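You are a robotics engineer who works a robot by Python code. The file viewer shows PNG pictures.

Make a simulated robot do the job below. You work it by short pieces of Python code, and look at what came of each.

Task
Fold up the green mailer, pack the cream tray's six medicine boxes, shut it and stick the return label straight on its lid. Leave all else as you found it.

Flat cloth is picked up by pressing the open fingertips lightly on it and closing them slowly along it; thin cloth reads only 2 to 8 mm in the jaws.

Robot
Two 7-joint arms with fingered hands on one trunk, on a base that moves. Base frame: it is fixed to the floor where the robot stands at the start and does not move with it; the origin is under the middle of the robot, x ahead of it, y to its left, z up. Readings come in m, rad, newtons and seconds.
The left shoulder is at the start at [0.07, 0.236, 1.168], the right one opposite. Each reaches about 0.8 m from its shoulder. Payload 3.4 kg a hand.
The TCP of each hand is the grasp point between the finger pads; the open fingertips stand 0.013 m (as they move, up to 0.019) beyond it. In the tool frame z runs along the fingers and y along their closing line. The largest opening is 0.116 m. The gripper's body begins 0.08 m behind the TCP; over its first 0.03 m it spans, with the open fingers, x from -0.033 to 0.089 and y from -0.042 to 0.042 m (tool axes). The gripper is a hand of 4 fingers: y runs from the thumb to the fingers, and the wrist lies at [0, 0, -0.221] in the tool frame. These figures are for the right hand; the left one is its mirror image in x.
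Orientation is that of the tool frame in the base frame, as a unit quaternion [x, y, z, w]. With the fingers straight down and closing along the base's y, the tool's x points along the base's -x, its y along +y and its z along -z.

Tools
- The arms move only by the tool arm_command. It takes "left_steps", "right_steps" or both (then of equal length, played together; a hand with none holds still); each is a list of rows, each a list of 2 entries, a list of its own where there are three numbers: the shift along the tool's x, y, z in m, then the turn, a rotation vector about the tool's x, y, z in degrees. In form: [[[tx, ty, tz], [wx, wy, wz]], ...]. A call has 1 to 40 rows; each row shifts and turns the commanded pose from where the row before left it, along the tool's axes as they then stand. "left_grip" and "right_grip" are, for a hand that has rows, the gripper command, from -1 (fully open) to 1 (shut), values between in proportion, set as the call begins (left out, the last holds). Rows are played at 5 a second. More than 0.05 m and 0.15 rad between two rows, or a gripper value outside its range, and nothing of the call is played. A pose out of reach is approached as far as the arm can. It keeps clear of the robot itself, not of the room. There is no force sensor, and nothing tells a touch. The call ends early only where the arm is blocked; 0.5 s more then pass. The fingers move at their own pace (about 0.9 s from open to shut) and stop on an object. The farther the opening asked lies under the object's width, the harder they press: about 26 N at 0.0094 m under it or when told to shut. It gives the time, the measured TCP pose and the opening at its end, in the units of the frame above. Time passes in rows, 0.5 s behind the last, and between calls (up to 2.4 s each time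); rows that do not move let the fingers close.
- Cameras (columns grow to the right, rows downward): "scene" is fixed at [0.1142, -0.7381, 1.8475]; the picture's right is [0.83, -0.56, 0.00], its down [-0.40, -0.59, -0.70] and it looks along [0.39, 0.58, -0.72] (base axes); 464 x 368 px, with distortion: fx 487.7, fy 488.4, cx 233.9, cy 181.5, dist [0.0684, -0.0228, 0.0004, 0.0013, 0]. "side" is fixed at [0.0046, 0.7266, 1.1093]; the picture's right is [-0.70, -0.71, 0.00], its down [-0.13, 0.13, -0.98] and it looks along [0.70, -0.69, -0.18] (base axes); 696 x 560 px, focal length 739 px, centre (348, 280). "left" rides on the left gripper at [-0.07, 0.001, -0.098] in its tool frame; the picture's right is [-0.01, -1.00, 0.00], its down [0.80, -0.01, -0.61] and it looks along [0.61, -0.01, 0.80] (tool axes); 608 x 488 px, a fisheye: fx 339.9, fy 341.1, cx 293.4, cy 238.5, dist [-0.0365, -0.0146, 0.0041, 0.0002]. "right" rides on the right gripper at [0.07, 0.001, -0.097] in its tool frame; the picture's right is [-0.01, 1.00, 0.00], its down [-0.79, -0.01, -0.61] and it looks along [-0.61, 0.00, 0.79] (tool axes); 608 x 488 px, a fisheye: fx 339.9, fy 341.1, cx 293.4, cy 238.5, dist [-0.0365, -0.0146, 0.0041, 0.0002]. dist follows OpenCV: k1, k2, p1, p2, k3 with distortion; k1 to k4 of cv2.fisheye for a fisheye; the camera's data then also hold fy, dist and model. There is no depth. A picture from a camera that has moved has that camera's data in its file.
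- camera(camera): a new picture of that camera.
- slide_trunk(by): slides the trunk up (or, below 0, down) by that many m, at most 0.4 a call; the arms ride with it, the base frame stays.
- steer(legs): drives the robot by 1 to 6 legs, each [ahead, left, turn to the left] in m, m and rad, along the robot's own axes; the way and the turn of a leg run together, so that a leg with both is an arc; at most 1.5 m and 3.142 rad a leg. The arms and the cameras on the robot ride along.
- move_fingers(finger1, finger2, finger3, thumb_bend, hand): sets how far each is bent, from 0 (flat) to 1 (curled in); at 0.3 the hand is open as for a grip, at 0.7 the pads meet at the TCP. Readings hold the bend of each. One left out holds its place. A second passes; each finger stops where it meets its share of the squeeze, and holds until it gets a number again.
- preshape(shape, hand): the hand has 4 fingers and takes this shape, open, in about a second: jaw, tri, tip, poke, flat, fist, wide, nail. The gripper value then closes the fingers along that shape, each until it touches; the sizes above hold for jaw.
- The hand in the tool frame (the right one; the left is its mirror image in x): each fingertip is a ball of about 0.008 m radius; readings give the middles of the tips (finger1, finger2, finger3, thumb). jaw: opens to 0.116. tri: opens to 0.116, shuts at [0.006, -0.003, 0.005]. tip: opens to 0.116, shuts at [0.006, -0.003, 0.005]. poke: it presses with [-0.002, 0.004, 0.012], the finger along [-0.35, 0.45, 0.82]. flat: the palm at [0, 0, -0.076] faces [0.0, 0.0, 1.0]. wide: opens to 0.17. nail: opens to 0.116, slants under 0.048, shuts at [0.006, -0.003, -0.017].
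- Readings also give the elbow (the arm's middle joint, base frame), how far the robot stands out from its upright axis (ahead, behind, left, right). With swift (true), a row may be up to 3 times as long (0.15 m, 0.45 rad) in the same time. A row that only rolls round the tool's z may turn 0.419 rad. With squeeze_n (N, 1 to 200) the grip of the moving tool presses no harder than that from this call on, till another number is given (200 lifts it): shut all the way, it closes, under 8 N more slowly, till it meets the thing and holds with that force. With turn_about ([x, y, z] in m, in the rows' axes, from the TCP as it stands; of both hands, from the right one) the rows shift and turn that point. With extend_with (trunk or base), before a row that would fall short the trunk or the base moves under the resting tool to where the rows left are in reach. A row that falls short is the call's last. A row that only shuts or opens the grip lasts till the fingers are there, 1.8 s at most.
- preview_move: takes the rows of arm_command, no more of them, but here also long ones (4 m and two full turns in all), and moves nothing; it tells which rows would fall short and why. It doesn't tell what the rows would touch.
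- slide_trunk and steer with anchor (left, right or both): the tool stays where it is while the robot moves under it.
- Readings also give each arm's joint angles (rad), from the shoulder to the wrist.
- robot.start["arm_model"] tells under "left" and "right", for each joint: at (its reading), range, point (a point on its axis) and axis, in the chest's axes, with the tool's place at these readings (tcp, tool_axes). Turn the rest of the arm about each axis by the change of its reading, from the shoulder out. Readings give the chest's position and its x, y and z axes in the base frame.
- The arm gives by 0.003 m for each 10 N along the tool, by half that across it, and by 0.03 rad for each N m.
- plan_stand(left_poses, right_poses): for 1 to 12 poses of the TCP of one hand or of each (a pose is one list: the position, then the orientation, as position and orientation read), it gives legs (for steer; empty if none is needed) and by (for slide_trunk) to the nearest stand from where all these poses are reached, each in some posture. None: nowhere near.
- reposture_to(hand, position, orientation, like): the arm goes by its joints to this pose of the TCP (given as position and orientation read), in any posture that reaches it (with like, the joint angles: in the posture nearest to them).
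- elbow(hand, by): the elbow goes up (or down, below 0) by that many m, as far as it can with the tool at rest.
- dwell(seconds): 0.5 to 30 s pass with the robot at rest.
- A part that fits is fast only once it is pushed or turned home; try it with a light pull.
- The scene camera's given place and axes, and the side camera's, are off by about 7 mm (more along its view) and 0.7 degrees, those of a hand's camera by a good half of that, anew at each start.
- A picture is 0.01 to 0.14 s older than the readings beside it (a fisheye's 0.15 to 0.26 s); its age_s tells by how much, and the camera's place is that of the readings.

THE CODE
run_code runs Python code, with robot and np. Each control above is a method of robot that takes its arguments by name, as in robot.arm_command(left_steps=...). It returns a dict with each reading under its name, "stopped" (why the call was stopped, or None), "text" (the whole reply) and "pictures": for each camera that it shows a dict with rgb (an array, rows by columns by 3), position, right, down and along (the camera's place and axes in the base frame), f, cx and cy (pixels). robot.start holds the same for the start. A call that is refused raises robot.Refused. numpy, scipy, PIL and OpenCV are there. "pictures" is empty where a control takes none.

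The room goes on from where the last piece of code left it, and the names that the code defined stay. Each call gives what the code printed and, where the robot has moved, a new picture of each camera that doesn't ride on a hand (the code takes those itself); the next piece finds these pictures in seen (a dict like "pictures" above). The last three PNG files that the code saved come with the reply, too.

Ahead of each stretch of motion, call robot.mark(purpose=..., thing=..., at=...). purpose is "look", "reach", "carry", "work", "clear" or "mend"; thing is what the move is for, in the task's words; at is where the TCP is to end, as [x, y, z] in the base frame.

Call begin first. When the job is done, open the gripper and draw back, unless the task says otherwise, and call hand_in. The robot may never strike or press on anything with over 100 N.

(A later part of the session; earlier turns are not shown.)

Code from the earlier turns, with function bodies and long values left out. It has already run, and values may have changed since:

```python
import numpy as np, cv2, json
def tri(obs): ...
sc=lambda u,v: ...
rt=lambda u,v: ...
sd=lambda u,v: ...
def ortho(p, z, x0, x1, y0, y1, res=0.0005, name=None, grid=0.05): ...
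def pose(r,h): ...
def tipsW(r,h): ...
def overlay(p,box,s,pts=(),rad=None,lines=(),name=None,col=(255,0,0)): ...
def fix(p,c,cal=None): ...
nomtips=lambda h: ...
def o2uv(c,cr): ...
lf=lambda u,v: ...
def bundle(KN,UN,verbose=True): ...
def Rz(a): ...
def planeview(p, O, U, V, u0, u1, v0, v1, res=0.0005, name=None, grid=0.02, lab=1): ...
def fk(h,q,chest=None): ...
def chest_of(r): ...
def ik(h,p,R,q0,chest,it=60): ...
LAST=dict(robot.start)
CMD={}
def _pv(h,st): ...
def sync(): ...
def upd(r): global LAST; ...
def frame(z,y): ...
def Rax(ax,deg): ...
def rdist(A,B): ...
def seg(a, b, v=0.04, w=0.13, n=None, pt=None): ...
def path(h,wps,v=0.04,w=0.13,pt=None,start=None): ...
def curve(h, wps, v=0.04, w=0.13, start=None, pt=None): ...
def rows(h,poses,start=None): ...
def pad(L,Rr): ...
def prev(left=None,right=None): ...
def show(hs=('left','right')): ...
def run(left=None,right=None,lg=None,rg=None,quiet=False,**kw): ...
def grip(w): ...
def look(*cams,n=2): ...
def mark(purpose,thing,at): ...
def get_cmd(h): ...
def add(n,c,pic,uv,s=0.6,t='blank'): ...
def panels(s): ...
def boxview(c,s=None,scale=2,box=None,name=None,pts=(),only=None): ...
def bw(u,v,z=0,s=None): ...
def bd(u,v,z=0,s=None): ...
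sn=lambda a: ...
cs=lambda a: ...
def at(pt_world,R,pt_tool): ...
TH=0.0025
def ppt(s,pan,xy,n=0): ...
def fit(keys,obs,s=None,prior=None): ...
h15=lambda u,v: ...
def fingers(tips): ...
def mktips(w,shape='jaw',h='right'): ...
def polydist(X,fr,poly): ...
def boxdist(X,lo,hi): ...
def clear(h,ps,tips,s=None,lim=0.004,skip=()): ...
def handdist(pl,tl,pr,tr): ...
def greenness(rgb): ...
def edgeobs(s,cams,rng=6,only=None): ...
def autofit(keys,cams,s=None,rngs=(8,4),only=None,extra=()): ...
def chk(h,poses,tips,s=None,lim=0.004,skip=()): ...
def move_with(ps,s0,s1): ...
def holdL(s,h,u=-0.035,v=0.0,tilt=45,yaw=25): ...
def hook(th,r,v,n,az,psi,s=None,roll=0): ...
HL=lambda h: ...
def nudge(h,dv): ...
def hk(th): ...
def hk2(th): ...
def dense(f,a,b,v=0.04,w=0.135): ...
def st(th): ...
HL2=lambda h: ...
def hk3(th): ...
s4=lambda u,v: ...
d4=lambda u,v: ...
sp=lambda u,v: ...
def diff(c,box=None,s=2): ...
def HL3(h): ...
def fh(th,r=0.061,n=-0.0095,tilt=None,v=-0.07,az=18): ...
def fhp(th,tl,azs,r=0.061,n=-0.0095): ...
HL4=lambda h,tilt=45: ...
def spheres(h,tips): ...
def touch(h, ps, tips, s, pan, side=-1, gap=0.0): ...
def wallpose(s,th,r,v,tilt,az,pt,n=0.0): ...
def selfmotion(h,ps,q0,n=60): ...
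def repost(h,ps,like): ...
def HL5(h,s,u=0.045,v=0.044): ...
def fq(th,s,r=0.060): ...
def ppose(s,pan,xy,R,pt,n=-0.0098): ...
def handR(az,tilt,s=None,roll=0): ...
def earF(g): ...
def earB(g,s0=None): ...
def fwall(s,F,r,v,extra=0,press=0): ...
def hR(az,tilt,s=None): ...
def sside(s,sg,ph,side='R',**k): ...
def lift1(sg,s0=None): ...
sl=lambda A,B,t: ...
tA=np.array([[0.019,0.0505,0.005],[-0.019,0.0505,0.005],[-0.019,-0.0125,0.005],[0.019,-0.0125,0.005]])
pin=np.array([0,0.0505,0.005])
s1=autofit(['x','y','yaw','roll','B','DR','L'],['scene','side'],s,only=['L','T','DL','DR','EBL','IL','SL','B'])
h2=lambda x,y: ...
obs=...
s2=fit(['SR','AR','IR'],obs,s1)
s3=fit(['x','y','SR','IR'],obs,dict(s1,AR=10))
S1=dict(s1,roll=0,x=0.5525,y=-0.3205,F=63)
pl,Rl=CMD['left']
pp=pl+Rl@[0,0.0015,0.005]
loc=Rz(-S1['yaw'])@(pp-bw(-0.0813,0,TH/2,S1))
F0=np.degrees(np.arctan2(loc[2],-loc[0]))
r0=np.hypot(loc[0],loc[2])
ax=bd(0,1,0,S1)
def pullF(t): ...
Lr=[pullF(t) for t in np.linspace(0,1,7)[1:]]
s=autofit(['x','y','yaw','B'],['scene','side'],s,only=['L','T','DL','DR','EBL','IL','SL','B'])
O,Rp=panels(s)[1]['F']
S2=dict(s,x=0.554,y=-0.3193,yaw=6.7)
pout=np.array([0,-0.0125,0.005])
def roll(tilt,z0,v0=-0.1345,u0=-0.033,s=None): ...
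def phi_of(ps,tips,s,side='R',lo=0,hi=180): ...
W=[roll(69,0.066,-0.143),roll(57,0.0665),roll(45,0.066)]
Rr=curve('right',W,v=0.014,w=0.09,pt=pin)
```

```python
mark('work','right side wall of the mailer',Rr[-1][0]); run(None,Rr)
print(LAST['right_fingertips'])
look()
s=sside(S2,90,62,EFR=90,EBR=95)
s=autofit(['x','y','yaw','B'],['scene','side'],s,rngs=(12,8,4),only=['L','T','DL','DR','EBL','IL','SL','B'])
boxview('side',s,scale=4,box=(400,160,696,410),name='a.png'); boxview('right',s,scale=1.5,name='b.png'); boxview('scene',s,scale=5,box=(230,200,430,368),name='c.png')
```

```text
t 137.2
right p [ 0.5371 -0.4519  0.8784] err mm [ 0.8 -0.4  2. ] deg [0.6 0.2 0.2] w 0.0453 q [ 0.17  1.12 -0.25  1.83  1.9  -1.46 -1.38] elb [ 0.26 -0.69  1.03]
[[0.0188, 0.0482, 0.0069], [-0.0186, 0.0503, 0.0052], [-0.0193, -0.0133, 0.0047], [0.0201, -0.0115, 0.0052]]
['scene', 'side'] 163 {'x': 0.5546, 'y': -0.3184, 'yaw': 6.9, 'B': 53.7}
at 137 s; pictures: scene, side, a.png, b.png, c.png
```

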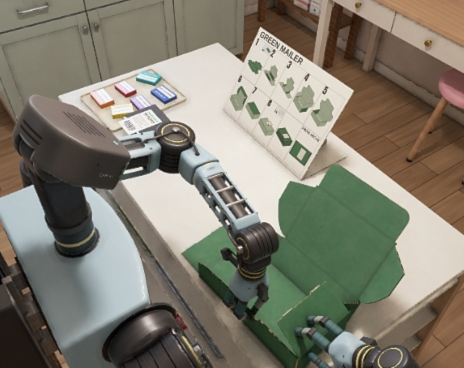

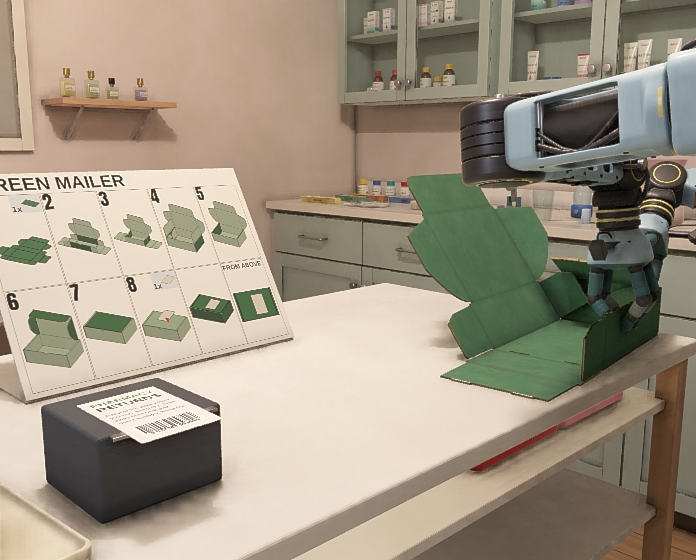

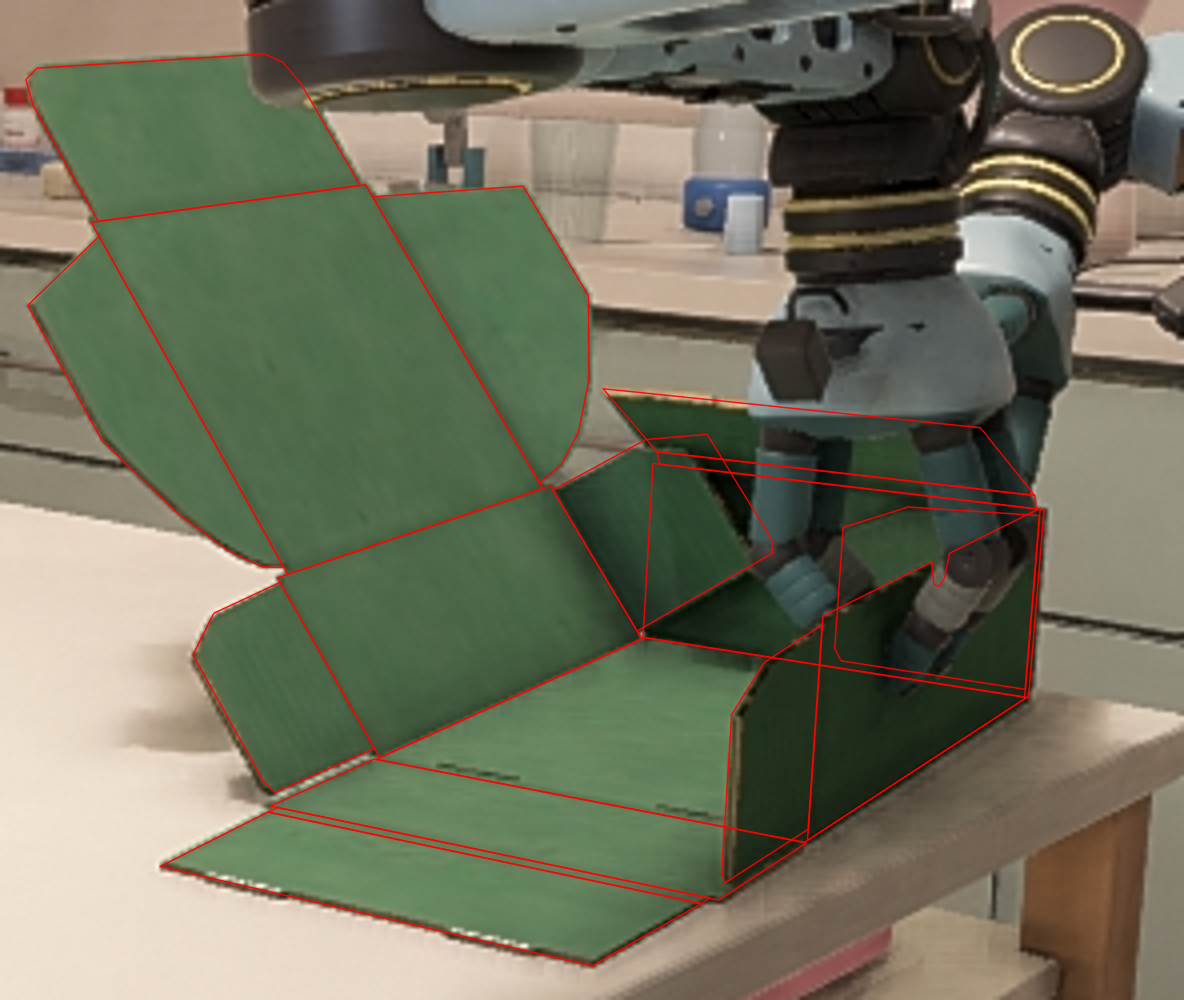

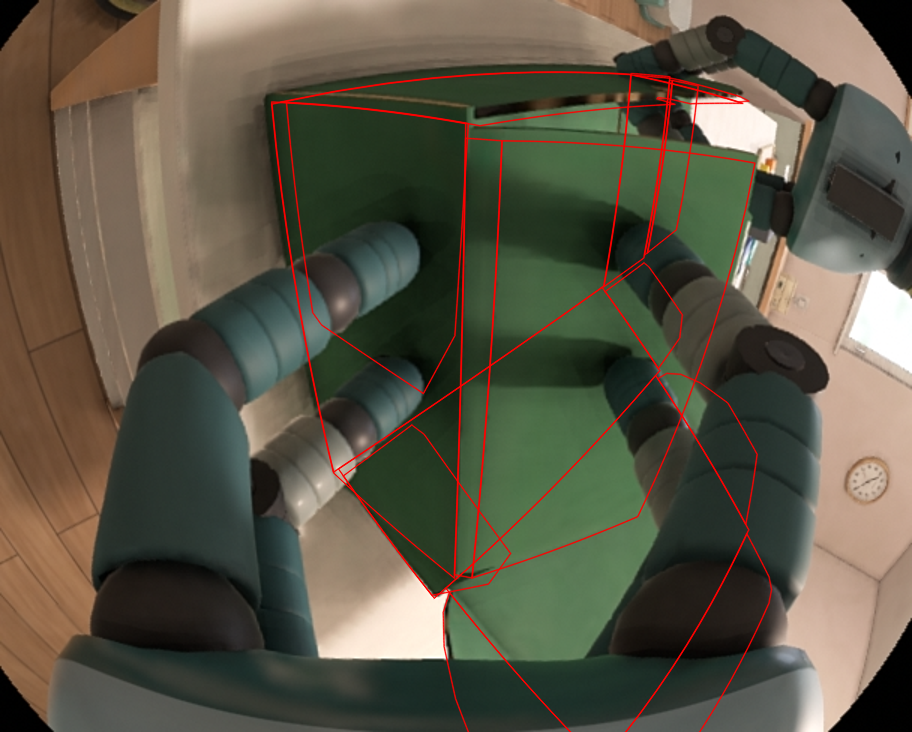

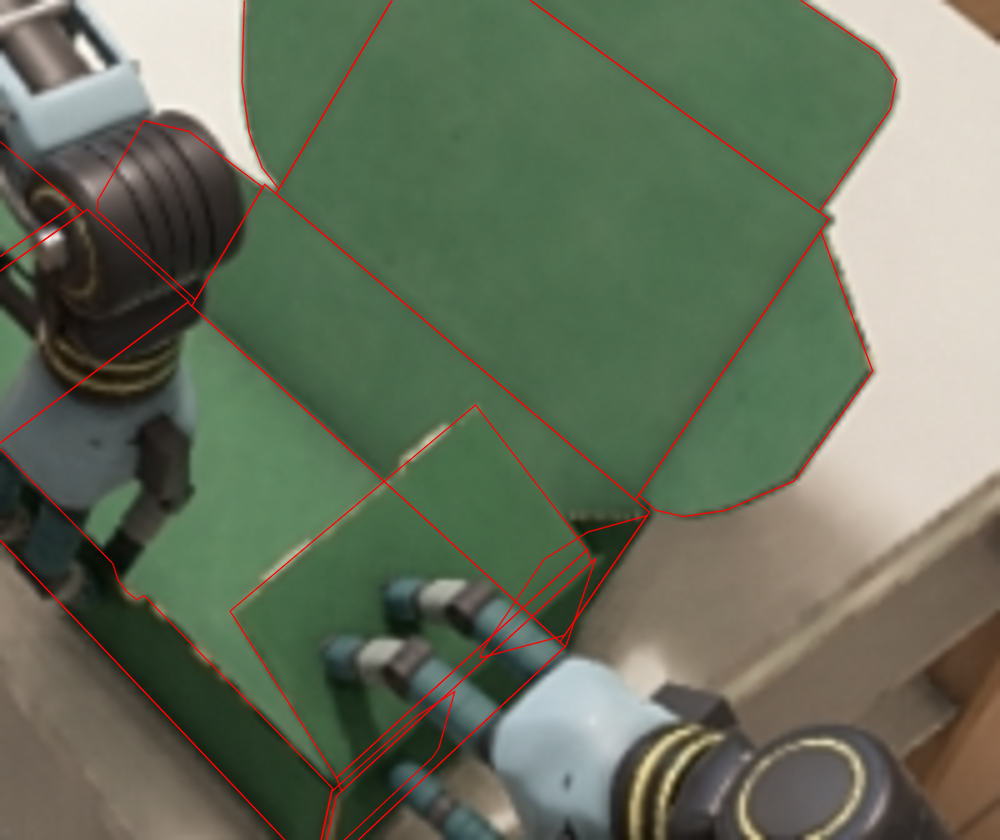

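```python
h4=lambda x,y:np.array([400+(x+0.5)/4-0.5,160+(y+0.5)/4-0.5]); h5=lambda x,y:np.array([230+(x+0.5)/5-0.5,200+(y+0.5)/5-0.5])
s4=fit(['EBR'],[('scene','EBR',[(0,76,0),(52,73,0)],h5(572,517)),('side','EBR',[(78,9,0),(78,61,0)],h4(722,502)),('side','EBR',(78,61,0),h4(690,452))],dict(s,EBR=112))
BX=dict(s4)
def pen(B,g,ph,A=None):
    # how far the ear's outline pokes through the inner wall (mm)
    t=sside(dict(BX,B=B,EBR=g),90,ph); pol,FR=panels(t); Q=pol['EBR']; X=np.concatenate([np.linspace(a,b,30) for a,b in zip(Q[:-1],Q[1:])])
    O,R=FR['IR']; L=(X-O)@R*1000
    inside=np.minimum(np.minimum(79.5-3*L[:,0]/77+0.8-L[:,1],L[:,0]+7),77-L[:,0])
    return np.max(np.minimum(inside,-(L[:,2]-2.2)))
Bs=np.arange(50,95,1.5); Gs=np.arange(90,137,1.5)
import matplotlib; matplotlib.use('Agg'); import matplotlib.pyplot as plt
fig,ax=plt.subplots(figsize=(8,7))
for ph,c in zip((62,70,80,90,100,110),'kbgrmc'):
    Z=np.array([[pen(B,g,ph) for g in Gs] for B in Bs]); cs_=ax.contour(Gs,Bs,Z,[0],colors=c); ax.clabel(cs_,fmt={0:str(ph)})
E=0.003*(Bs[:,None]-53)**2+0.0012*(Gs[None]-66)**2; ax.contour(Gs,Bs,E,20,colors='0.8'); ax.plot(s4['EBR'],s4['B'],'ro'); ax.set_xlabel('ear'); ax.set_ylabel('B'); fig.savefig('a.png')
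```

```text
{'EBR': 106.5} res [-0.4 -0.4 -0.7 -2.5]
Traceback (most recent call last):
  File "code88", line 11, in <module>
    import matplotlib; matplotlib.use('Agg'); import matplotlib.pyplot as plt
    ^^^^^^^^^^^^^^^^^
ModuleNotFoundError: No module named 'matplotlib'
at 137 s; pictures: none, as the robot has not moved
```

```python
from scipy.optimize import brentq
for ph in (62,68,75,82,90,100,110,120):
    row=[]
    for g in (90,94,98,102,106,110,115,120,127,135):
        f=lambda B:pen(B,g,ph)
        B=53 if f(53)<=0 else (brentq(f,53,100,xtol=0.2) if f(100)<0 else np.nan)
        row.append('%3.0f/%4.1f'%(B,(0.003*(B-53)**2+0.0012*(g-66)**2)/2*17.45))
    print(ph,' '.join(row))
```

```text
62  80/24.6  76/22.6  73/20.8  67/19.0  56/17.0  53/20.3  53/25.1  53/30.5  53/39.0  53/49.8
68  80/24.8  77/23.8  75/23.1  71/22.4  67/21.6  55/20.4  53/25.1  53/30.5  53/39.0  53/49.8
75  80/25.0  78/25.2  77/25.4  75/25.9  72/26.4  69/26.9  59/26.2  53/30.5  53/39.0  53/49.8
82  80/25.2  79/26.3  78/27.6  77/29.1  76/30.8  75/32.5  72/34.8  68/36.6  53/39.0  53/49.8
90  80/25.5  80/27.6  80/30.0  80/32.6  80/35.4  79/38.5  79/42.7  78/46.9  76/53.2  72/59.4
100  80/25.6  81/29.1  82/32.8  83/36.9  84/41.3  84/45.8  85/52.0  86/58.7  87/68.9  88/82.1
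110  80/25.6  82/30.5  84/35.7  86/41.3  87/47.1  89/53.4  90/61.7  92/70.8  95/84.7  98/102.5
120  80/25.5  83/32.1  86/38.9  88/46.2  91/53.8  93/61.9  96/72.7  98/84.2 nan/ nan nan/ nan
at 137 s; pictures: none, as the robot has not moved
```

```python
S2=dict(S2,x=0.5545,y=-0.3186,yaw=6.9)
Rr=[roll(t,0.0655) for t in np.linspace(45,17,8)[1:]]
mark('work','right side wall of the mailer',Rr[-1][0]); run(None,Rr)
print(LAST['right_fingertips'])
look()
s=sside(S2,90,100,EFR=90,EBR=95,B=80)
best=max(((len(edgeobs(dict(s,B=B),['scene','side'],4,['L','T','DL','DR'])),B) for B in range(54,94,3))); print(best)
s=autofit(['x','y','yaw','B'],['scene','side'],dict(s,B=best[1]),rngs=(8,4),only=['L','T','DL','DR','EBL','IL','SL','B'])
boxview('side',s,scale=4,box=(400,130,696,410),name='a.png'); boxview('right',s,scale=1.5,name='b.png'); boxview('scene',s,scale=5,box=(230,150,430,368),name='c.png')
```

```text
t 139.2
right p [ 0.5381 -0.4501  0.8843] err mm [ 1.5 -4.4 12.4] deg [3.2 0.6 0.5] w 0.047 q [ 0.45  1.09 -0.46  2.04  1.5  -1.62 -1.02] elb [ 0.29 -0.68  1.04]
[[0.0189, 0.0501, 0.0054], [-0.0193, 0.0515, 0.0044], [-0.0193, -0.0133, 0.0047], [0.0201, -0.0115, 0.0052]]
(95, 57)
['scene', 'side'] 155 {'x': 0.5543, 'y': -0.3176, 'yaw': 7.0, 'B': 57.6}
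at 139 s; pictures: scene, side, a.png, b.png, c.png
```

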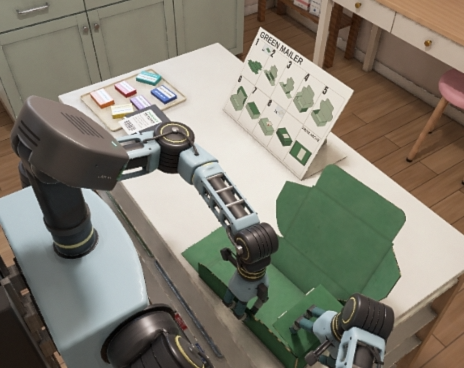

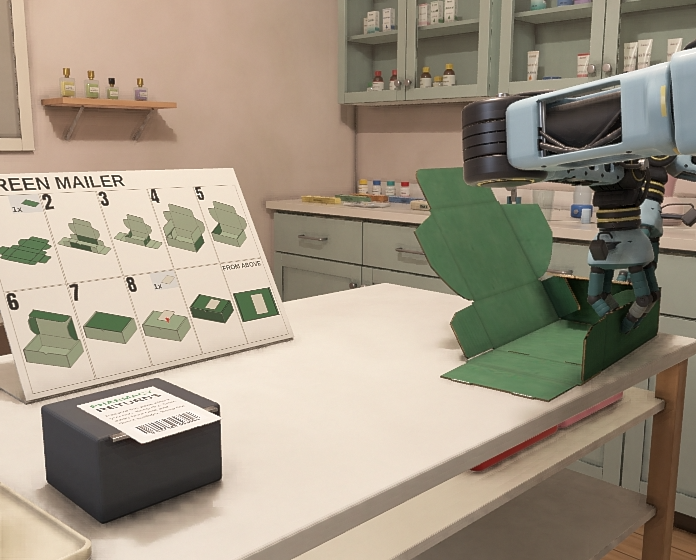

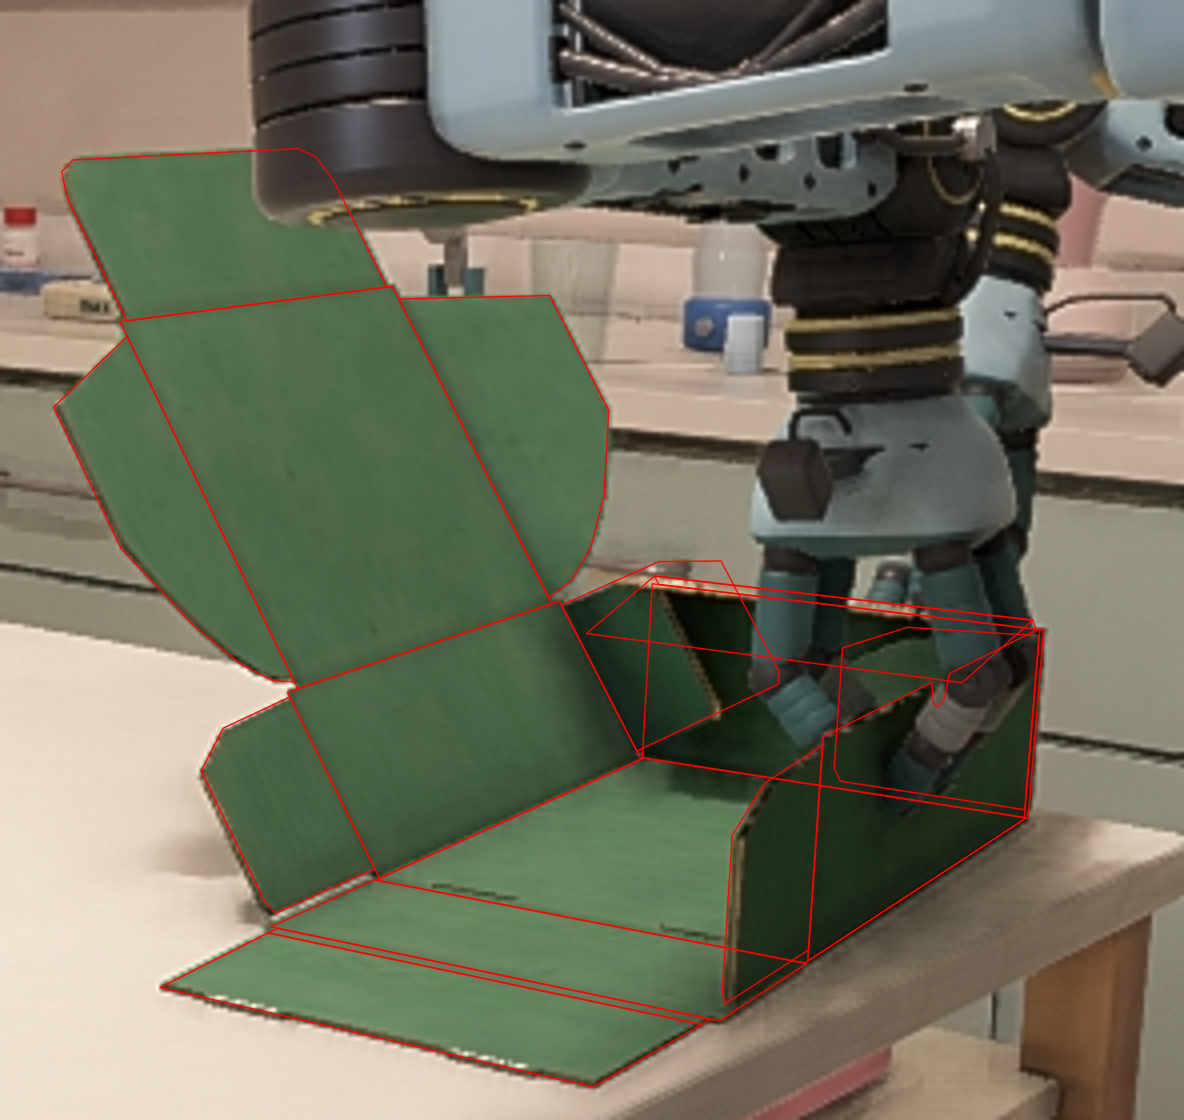

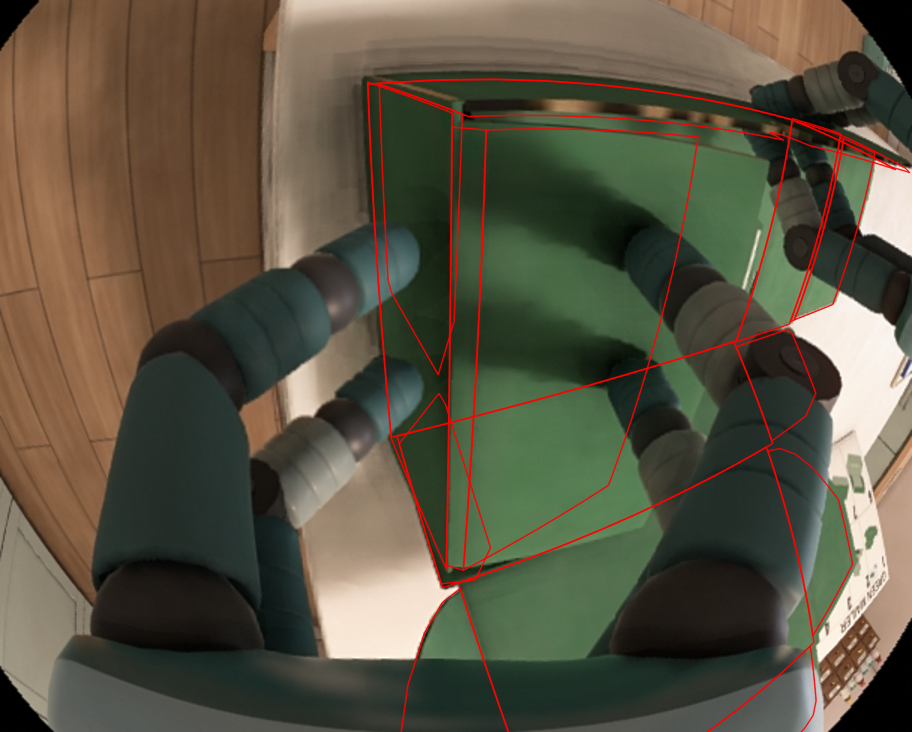

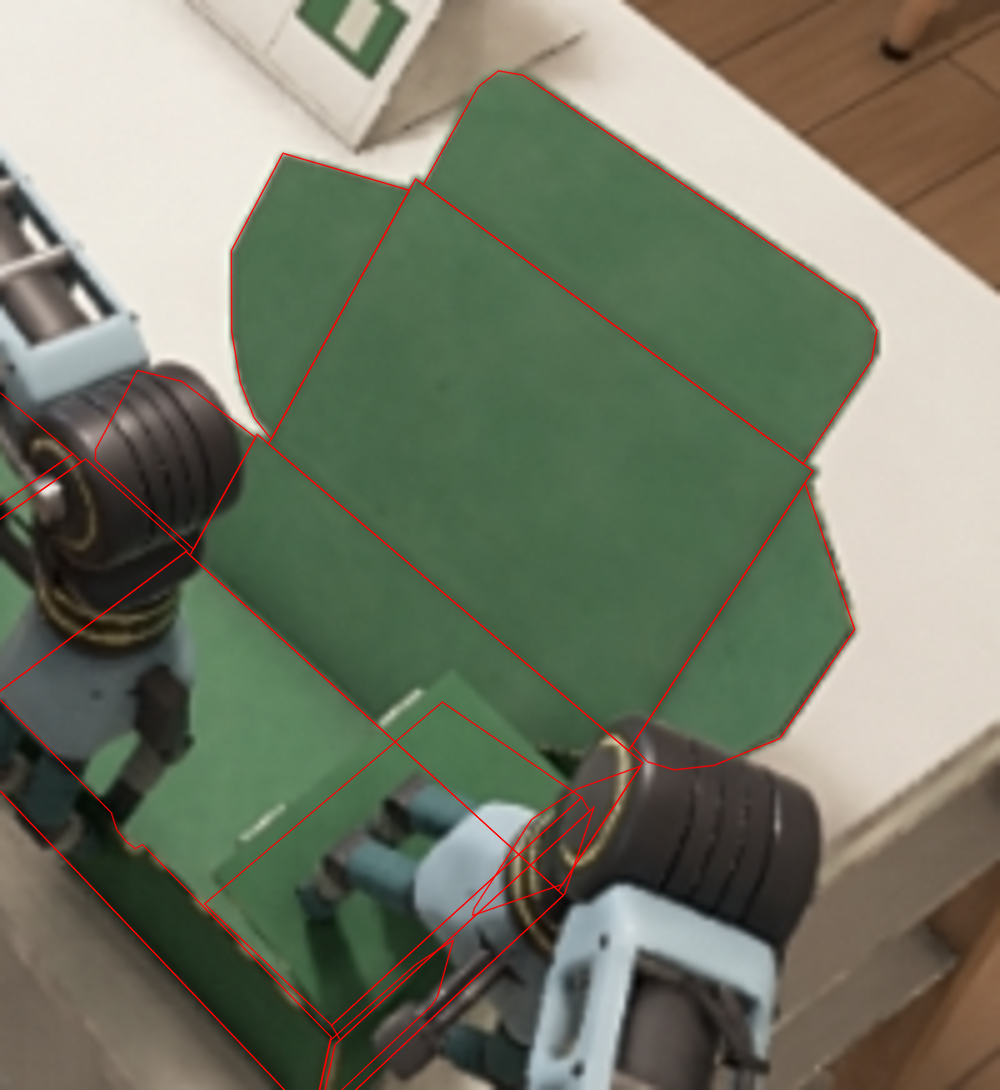

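```python
pm,Rm=pose(LAST,'right'); lc=lambda p,s=None:np.round(Rz(-(s or S2)['yaw'])@(p-bw(0,0,0,s or S2))*1000,1)
print('inner',lc(pm+Rm@pin),'outer',lc(pm+Rm@pout))
for t in (17,25,28,31,34): ps=roll(t,0.0655); print(t,lc(ps[0]+ps[1]@pin))
Rr=[roll(t,0.0655) for t in (23.5,30)]
mark('mend','right side wall of the mailer',Rr[-1][0]); run(None,Rr)
pm,Rm=pose(LAST,'right'); print('inner',lc(pm+Rm@pin),'outer',lc(pm+Rm@pout))
look()
s=sside(dict(s),90,80,EBR=125)
s=autofit(['x','y','yaw','B'],['scene','side'],s,rngs=(8,4),only=['L','T','DL','DR','EBL','IL','SL','B'])
boxview('side',s,scale=4,box=(400,130,696,410),name='a.png'); boxview('right',s,scale=1.5,name='b.png'); boxview('scene',s,scale=5,box=(230,150,430,368),name='c.png')
```

```text
inner [-32.4 -79.5  99. ] outer [ -32.  -138.6   77.3]
17 [-33.  -74.3  83.9]
25 [-33.  -77.4  92.1]
28 [-33.  -78.9  95.1]
31 [-33.  -80.5  97.9]
34 [-33.  -82.3 100.7]
t 140.3
right p [ 0.5375 -0.4485  0.8779] err mm [ 0.6 -0.7  3.8] deg [0.5 0.1 0.1] w 0.0464 q [ 0.32  1.13 -0.37  1.97  1.66 -1.49 -1.16] elb [ 0.27 -0.69  1.04]
inner [-32.6 -80.9 101.3] outer [ -32.5 -135.1   69.2]
['scene', 'side'] 160 {'x': 0.5543, 'y': -0.3177, 'yaw': 7.0, 'B': 57.3}
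at 140 s; pictures: scene, side, a.png, b.png, c.png
```

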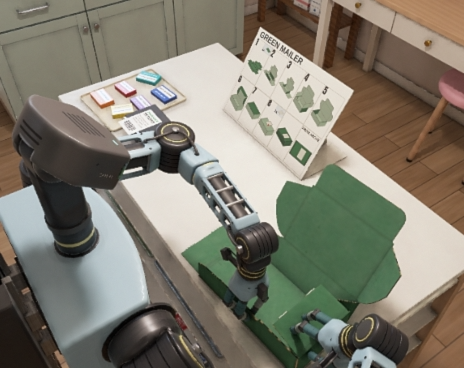

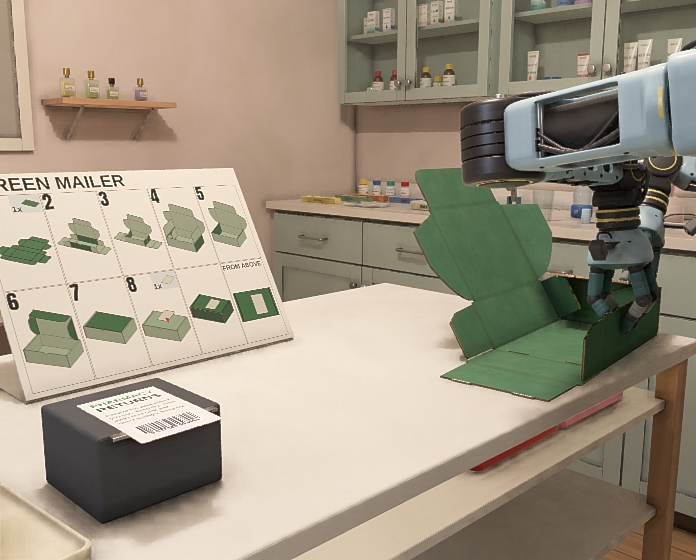

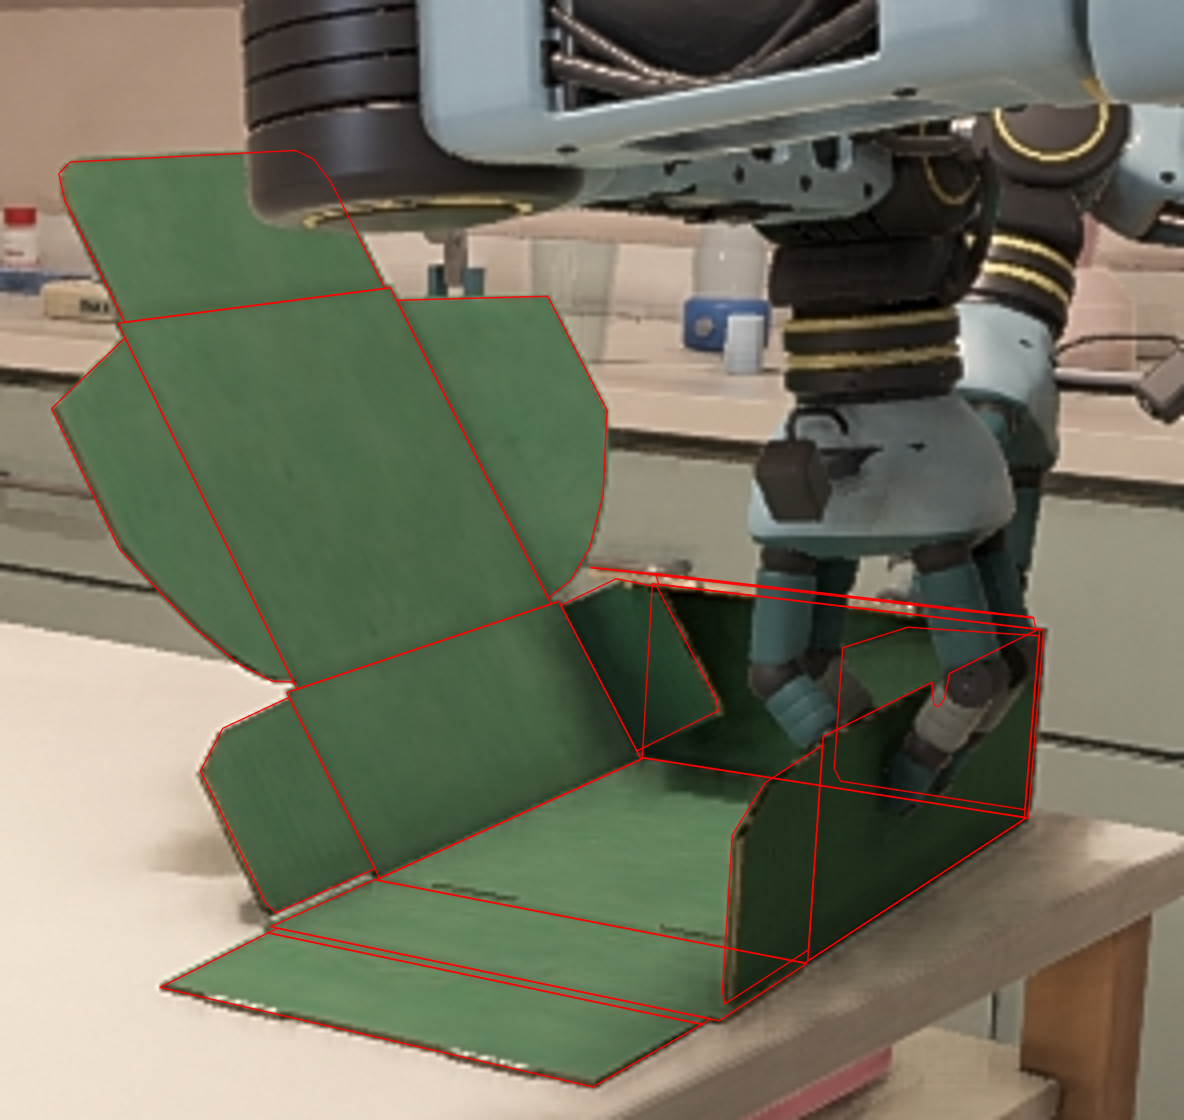

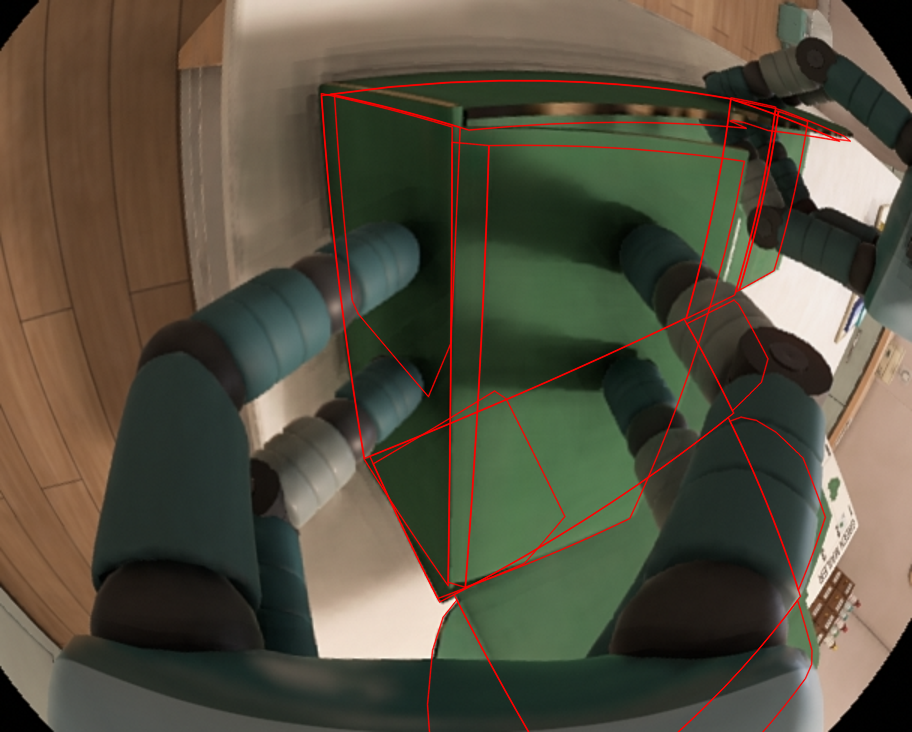

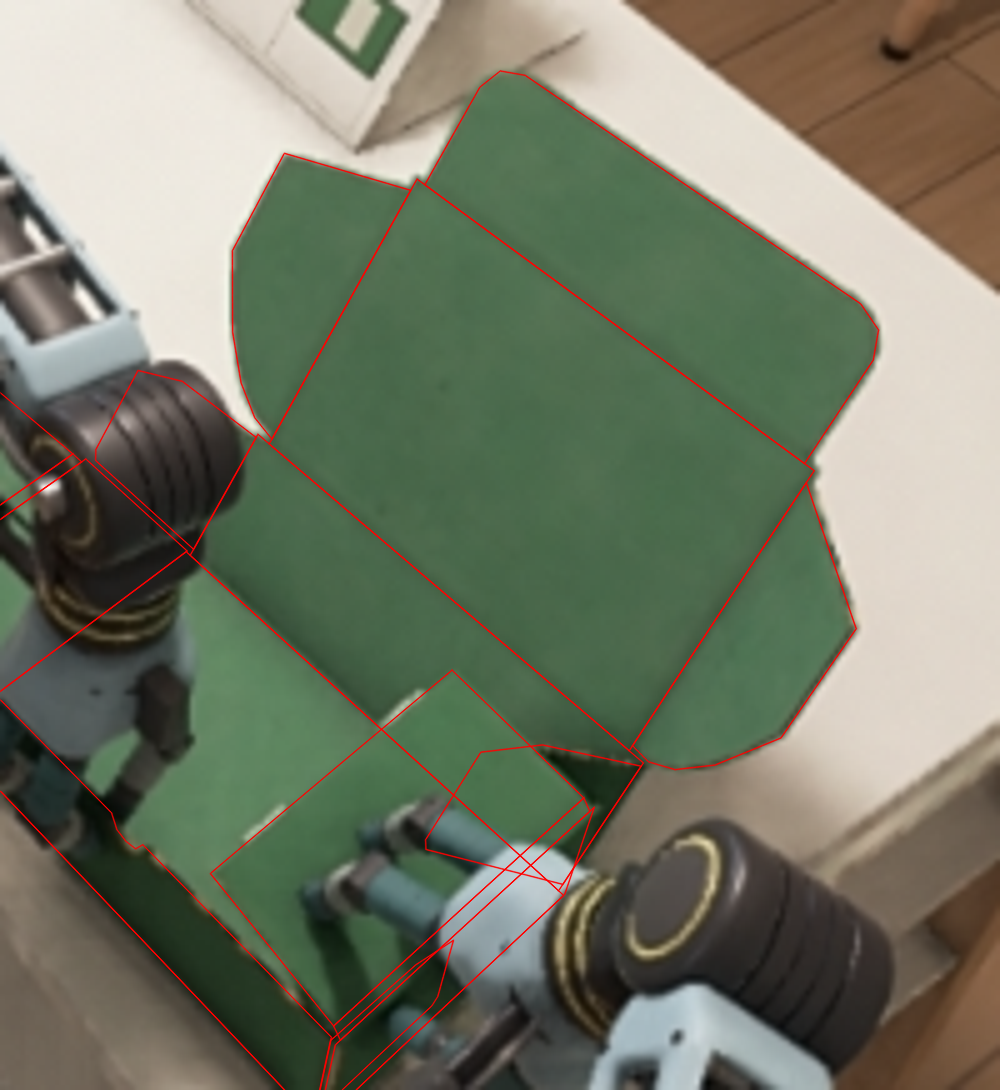

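```python
S3=dict(s,F=89,EFR=90); BX=dict(S3)
def lidpinch(s,r=100,y=113,tilt=12,back=0):
    O,R=panels(s)[1]['L']; up,n=R[:,0],R[:,2]; vv=bd(0,1,0,s)
    Rh=frame(-vv*cs(tilt)-up*sn(tilt),n)
    return at(O+up*r/1000+vv*y/1000-Rh[:,2]*back,Rh,[0,0,0.005])
LP=lidpinch(S3); pl,Rl=CMD['left']
t6=mktips(0.06,'jaw','left')
w1=(pl+[0,0.004,0.05],sl(Rl,LP[1],0.08))
w2=(bw(0.03,0.17,0.15,S3),sl(Rl,LP[1],0.55))
w3=lidpinch(S3,back=0.10)
LA=curve('left',[w1,w2,w3,LP],v=0.04,w=0.14); print(len(LA))
chk('left',LA,t6,dict(S3,F=78),lim=0.012)
q=LAST['left_joint angles']
def lidarc(B): return dict(S3,B=B,L=np.interp(B,[57.3,62,91],[0.6,4,6.5]))
LB=[lidpinch(lidarc(B)) for B in np.linspace(57.3,91,8)[1:]]
for ps in LA[::2]+LB[::2]:
    q,e=ik('left',ps[0],ps[1],q,chest_of(LAST)); print(np.round(ps[0],3),np.round(q,2),round(e,4))
prev(LA+LB)
sU=dict(lidarc(91),EBR=90)
for ps in [CMD['right']]+[roll(t,0.0655) for t in (20,10,0)]+[roll(0,0.028)]: print(clear('right',ps,tA,sU,lim=0.03,skip=('SR','AR','IR','EFR','EBR','table','base','F')))
```

```text
14
left 8 {'DL': ('f3_nail', 6.8)}
left 13 {'DL': ('palm', 7.2)}
[ 0.47  -0.287  0.894] [ 1.45  0.15 -1.58  1.75 -1.56  1.46  1.71] 0.0
[ 0.487 -0.249  0.926] [ 1.4   0.47 -1.46  1.96 -1.51  1.32  1.64] 0.0
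[ 0.528 -0.184  0.94 ] [ 1.28  0.8  -1.33  1.98 -1.34  1.19  1.36] 0.0
[ 0.58  -0.135  0.951] [ 1.14  0.94 -1.21  1.81 -1.07  1.13  1.01] 0.0
[ 0.651 -0.103  0.961] [ 1.08  0.85 -1.12  1.44 -0.84  1.21  0.75] 0.0
[ 0.711 -0.082  0.968] [ 1.05  0.68 -1.04  1.01 -0.66  1.33  0.56] 0.0
[ 0.716 -0.141  0.958] [ 1.01  0.58 -1.04  1.04 -0.65  1.2   0.56] 0.0001
[ 0.697 -0.181  0.961] [ 0.97  0.6  -1.05  1.24 -0.71  1.03  0.51] 0.0001
[ 0.668 -0.185  0.972] [ 0.9   0.72 -1.03  1.49 -0.76  0.89  0.43] 0.0001
[ 0.637 -0.189  0.977] [ 0.84  0.82 -1.01  1.7  -0.82  0.76  0.34] 0.0
[ 0.606 -0.193  0.977] [ 0.76  0.9  -0.99  1.88 -0.89  0.64  0.23] 0.0
every row is in reach
{'DR': ('palm', 23.3)}
{'DR': ('neck', 19.9)}
{'DR': ('palm', 23.4)}
{'DR': ('palm', 27.1), 'T': ('wrist', 26.9)}
{'DR': ('wrist', 26.7)}
at 140 s; pictures: scene, side
```

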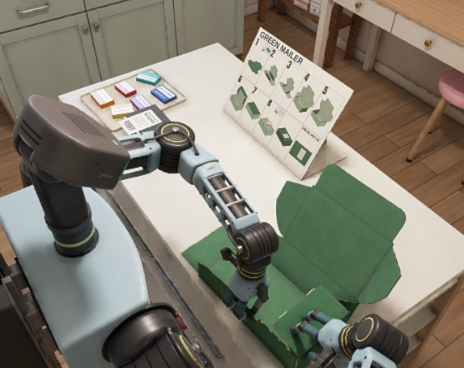

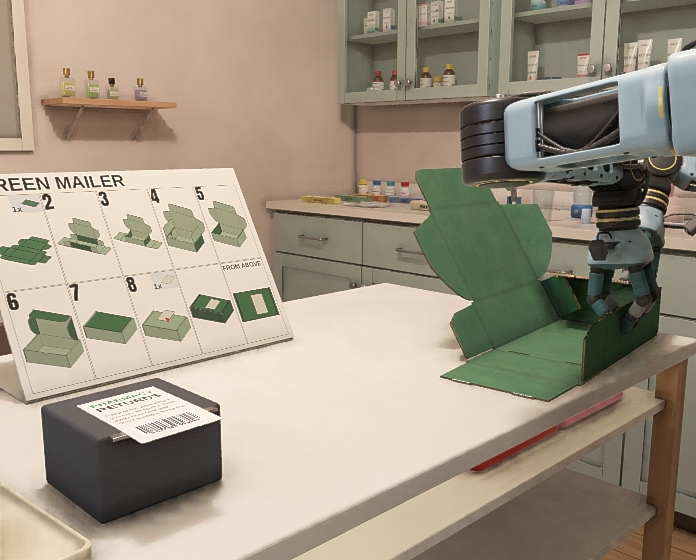

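```python
LP=lidpinch(S3,y=115); w3=lidpinch(S3,y=115,back=0.108)
LA=[CMD['left']]*2+curve('left',[w1,w2,w3,LP],v=0.04,w=0.14)
chk('left',LA[2:],mktips(0.05,'jaw','left'),dict(S3,F=78),lim=0.008)
mark('mend','back wall of the mailer',LP[0]); run(LA,None,lg=grip(0.05))
print(LAST['left_fingertips']); show(('right',))
look()
s=autofit(['x','y','yaw','B'],['scene','side'],dict(S3,F=80),rngs=(8,4),only=['L','T','DL','DR','EBL','IL','SL','B'])
s=autofit(['F'],['scene','side'],s,rngs=(12,6),only=['F','EFL'])
boxview('side',s,scale=4,box=(400,130,696,410),name='a.png'); boxview('right',s,scale=1.5,name='b.png'); boxview('left',s,scale=1.5,name='c.png')
```

```text
t 144.9
left p [ 0.7164 -0.1773  0.9506] err mm [ 1.  -0.2  0. ] deg [ 0.2  0.  -0.3] w 0.0501 q [ 0.99  0.51 -1.02  1.06 -0.72  1.14  0.59] elb [0.43 0.14 1.03]
[[-0.0187, 0.0335, 0.0054], [0.0196, 0.0334, 0.0045], [0.0189, -0.0334, 0.0049], [-0.0193, -0.0334, 0.0046]]
right p [ 0.5367 -0.4481  0.8751] err mm [-0.2 -0.3  1. ] deg [0.3 0.2 0. ] w 0.0493 q [ 0.31  1.14 -0.37  1.97  1.66 -1.48 -1.16] elb [ 0.28 -0.69  1.04]
['scene', 'side'] 143 {'x': 0.5549, 'y': -0.3151, 'yaw': 6.9, 'B': 57.3}
['scene', 'side'] 54 {'F': 79.4}
at 145 s; pictures: scene, side, a.png, b.png, c.png
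```

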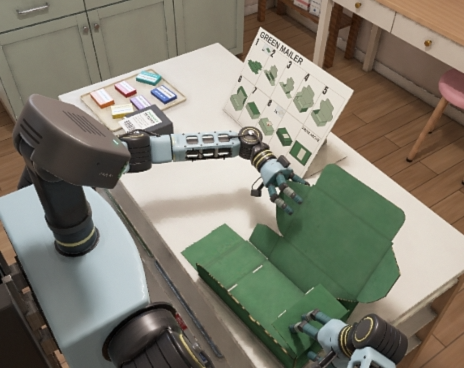

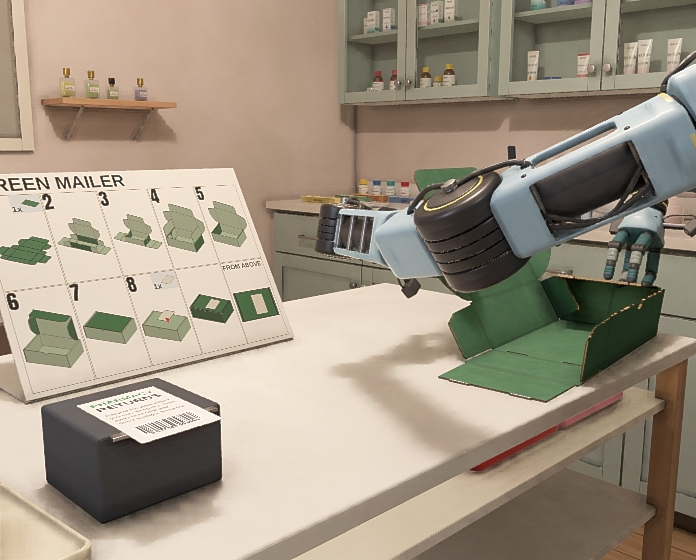

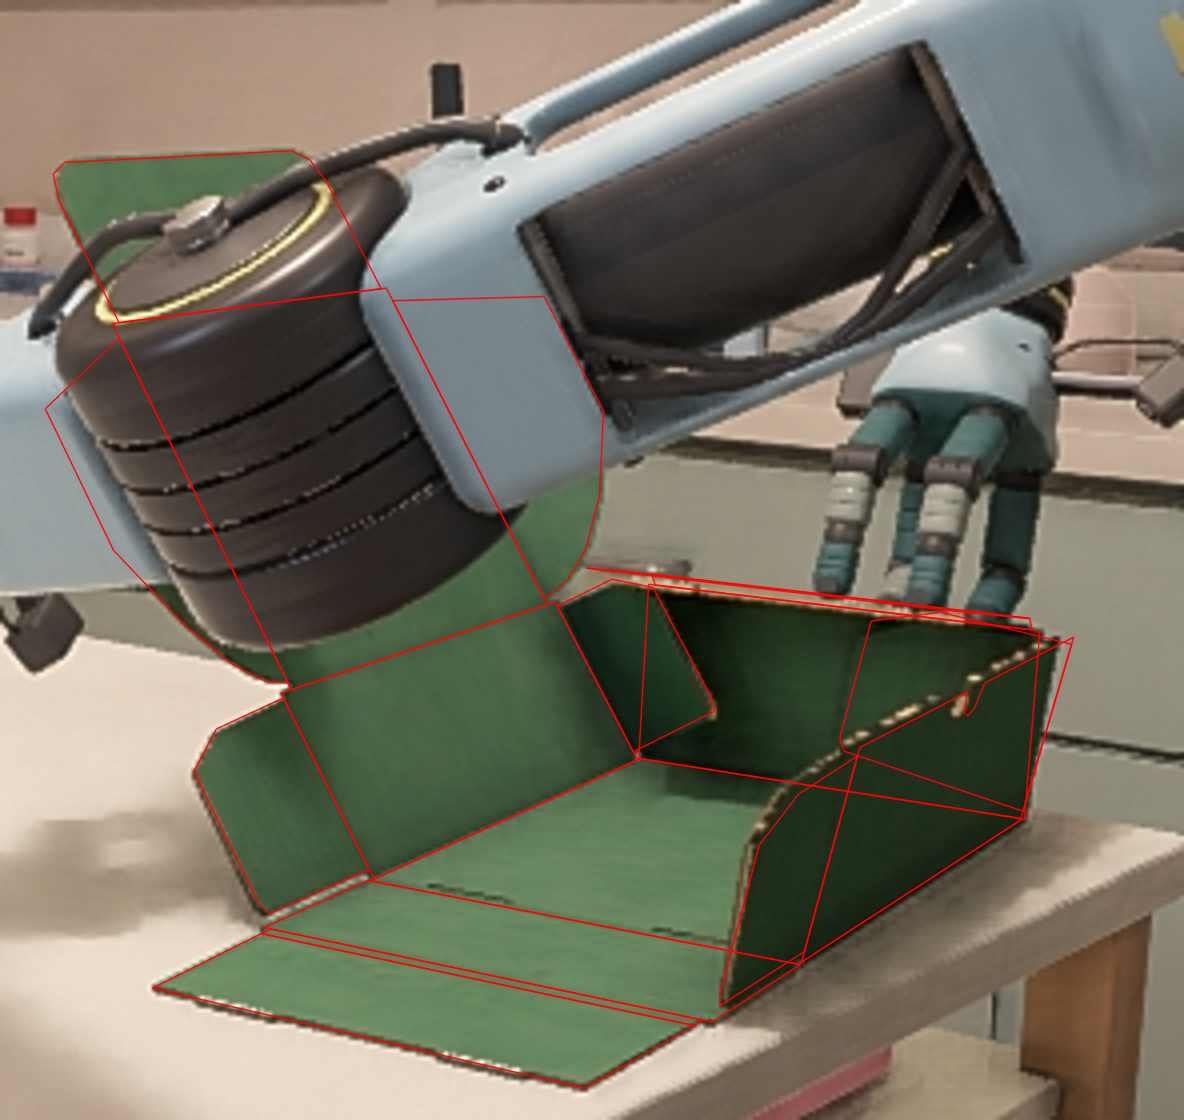

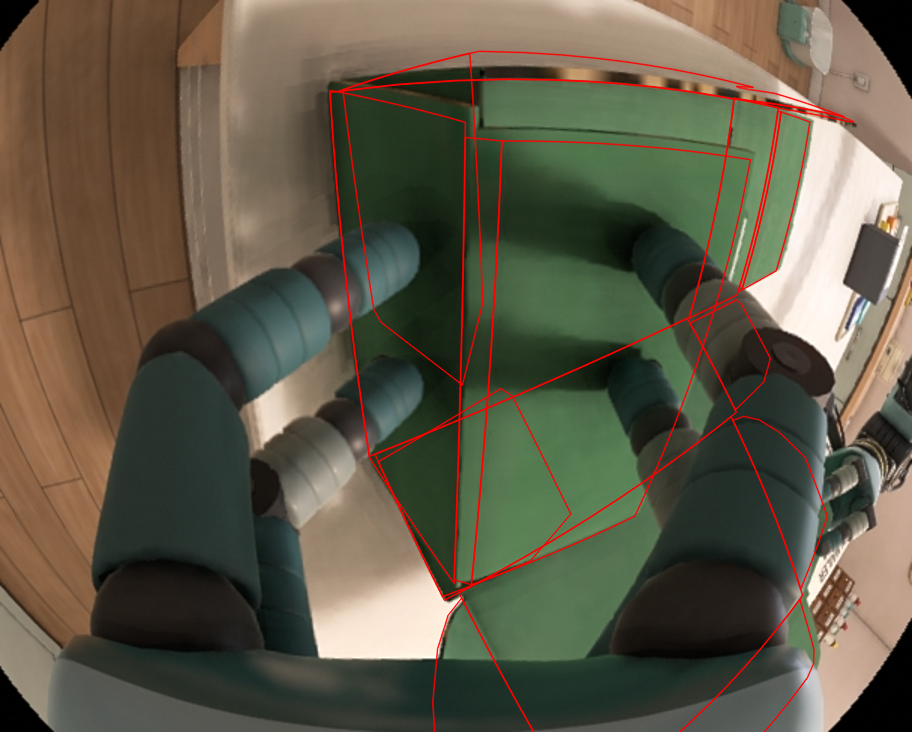

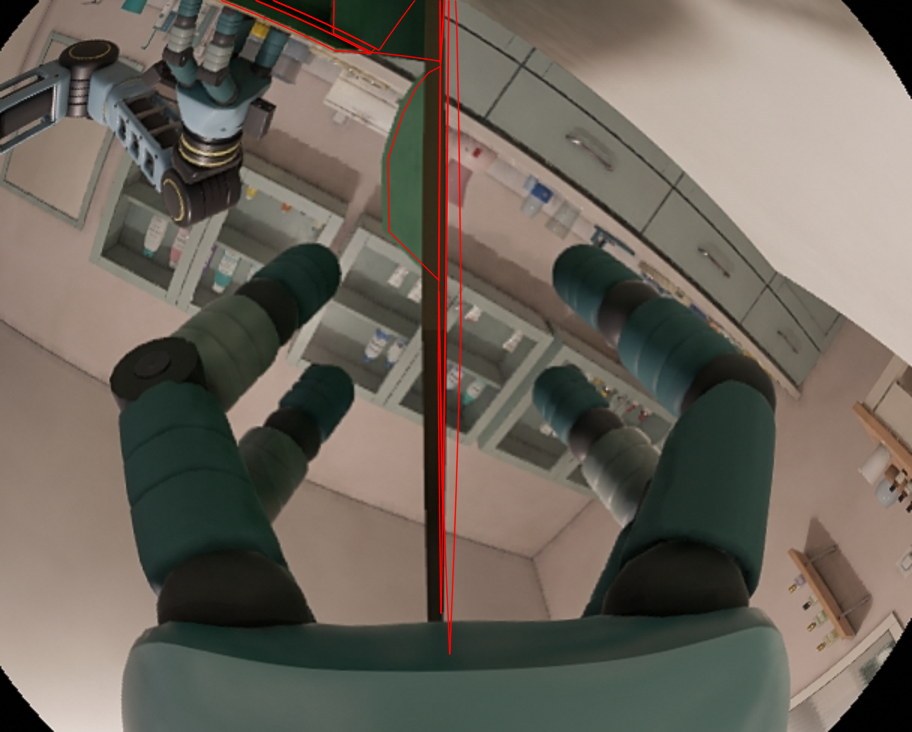

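```python
S3=dict(S3,x=0.5549,y=-0.3155,yaw=6.9,F=83.5)
mark('work','back wall of the mailer',lidpinch(lidarc(90),y=113)[0])
run([CMD['left']],None,lg=1.0,squeeze_n=200)
print(LAST['left_fingertips'])
LB=[lidpinch(lidarc(B),y=113) for B in np.linspace(57.3,90,9)[1:]]
if LAST['left_width']<0.004: run(LB)
show(('right',))
look()
s=autofit(['x','y','yaw','B','L'],['scene','side'],dict(lidarc(89),EBR=92),rngs=(12,8,4),only=['L','T','DL','DR','EBL','IL','SL','B'])
boxview('side',s,scale=4,box=(400,130,696,410),name='a.png'); boxview('right',s,scale=1.5,name='b.png'); boxview('scene',s,scale=5,box=(170,130,430,368),name='c.png')
```

```text
t 147.4
left p [ 0.7172 -0.1782  0.95  ] err mm [ 1.8 -1.1 -0.6] deg [ 0.3  0.  -0.4] w 0.0003 q [ 0.99  0.51 -1.02  1.06 -0.72  1.14  0.59] elb [0.42 0.14 1.02]
[[-0.0187, 0.0067, 0.0038], [0.0196, 0.0053, 0.0042], [0.0194, -0.0071, 0.0041], [-0.0182, -0.0052, 0.0031]]
t 149.6
left p [ 0.6107 -0.1902  0.9779] err mm [ 0.5 -0.1  0.2] deg [-0.   0.2  0.2] w 0.0005 q [ 0.74  0.9  -0.97  1.88 -0.91  0.66  0.26] elb [0.35 0.23 1.02]
right p [ 0.537  -0.4476  0.8742] err mm [0.1 0.2 0.1] deg [0.2 0.1 0.1] w 0.049 q [ 0.31  1.13 -0.37  1.97  1.66 -1.48 -1.16] elb [ 0.28 -0.69  1.04]
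['scene', 'side'] 121 {'x': 0.5526, 'y': -0.3156, 'yaw': 7.6, 'B': 85.5, 'L': 9.6}
at 150 s; pictures: scene, side, a.png, b.png, c.png
```

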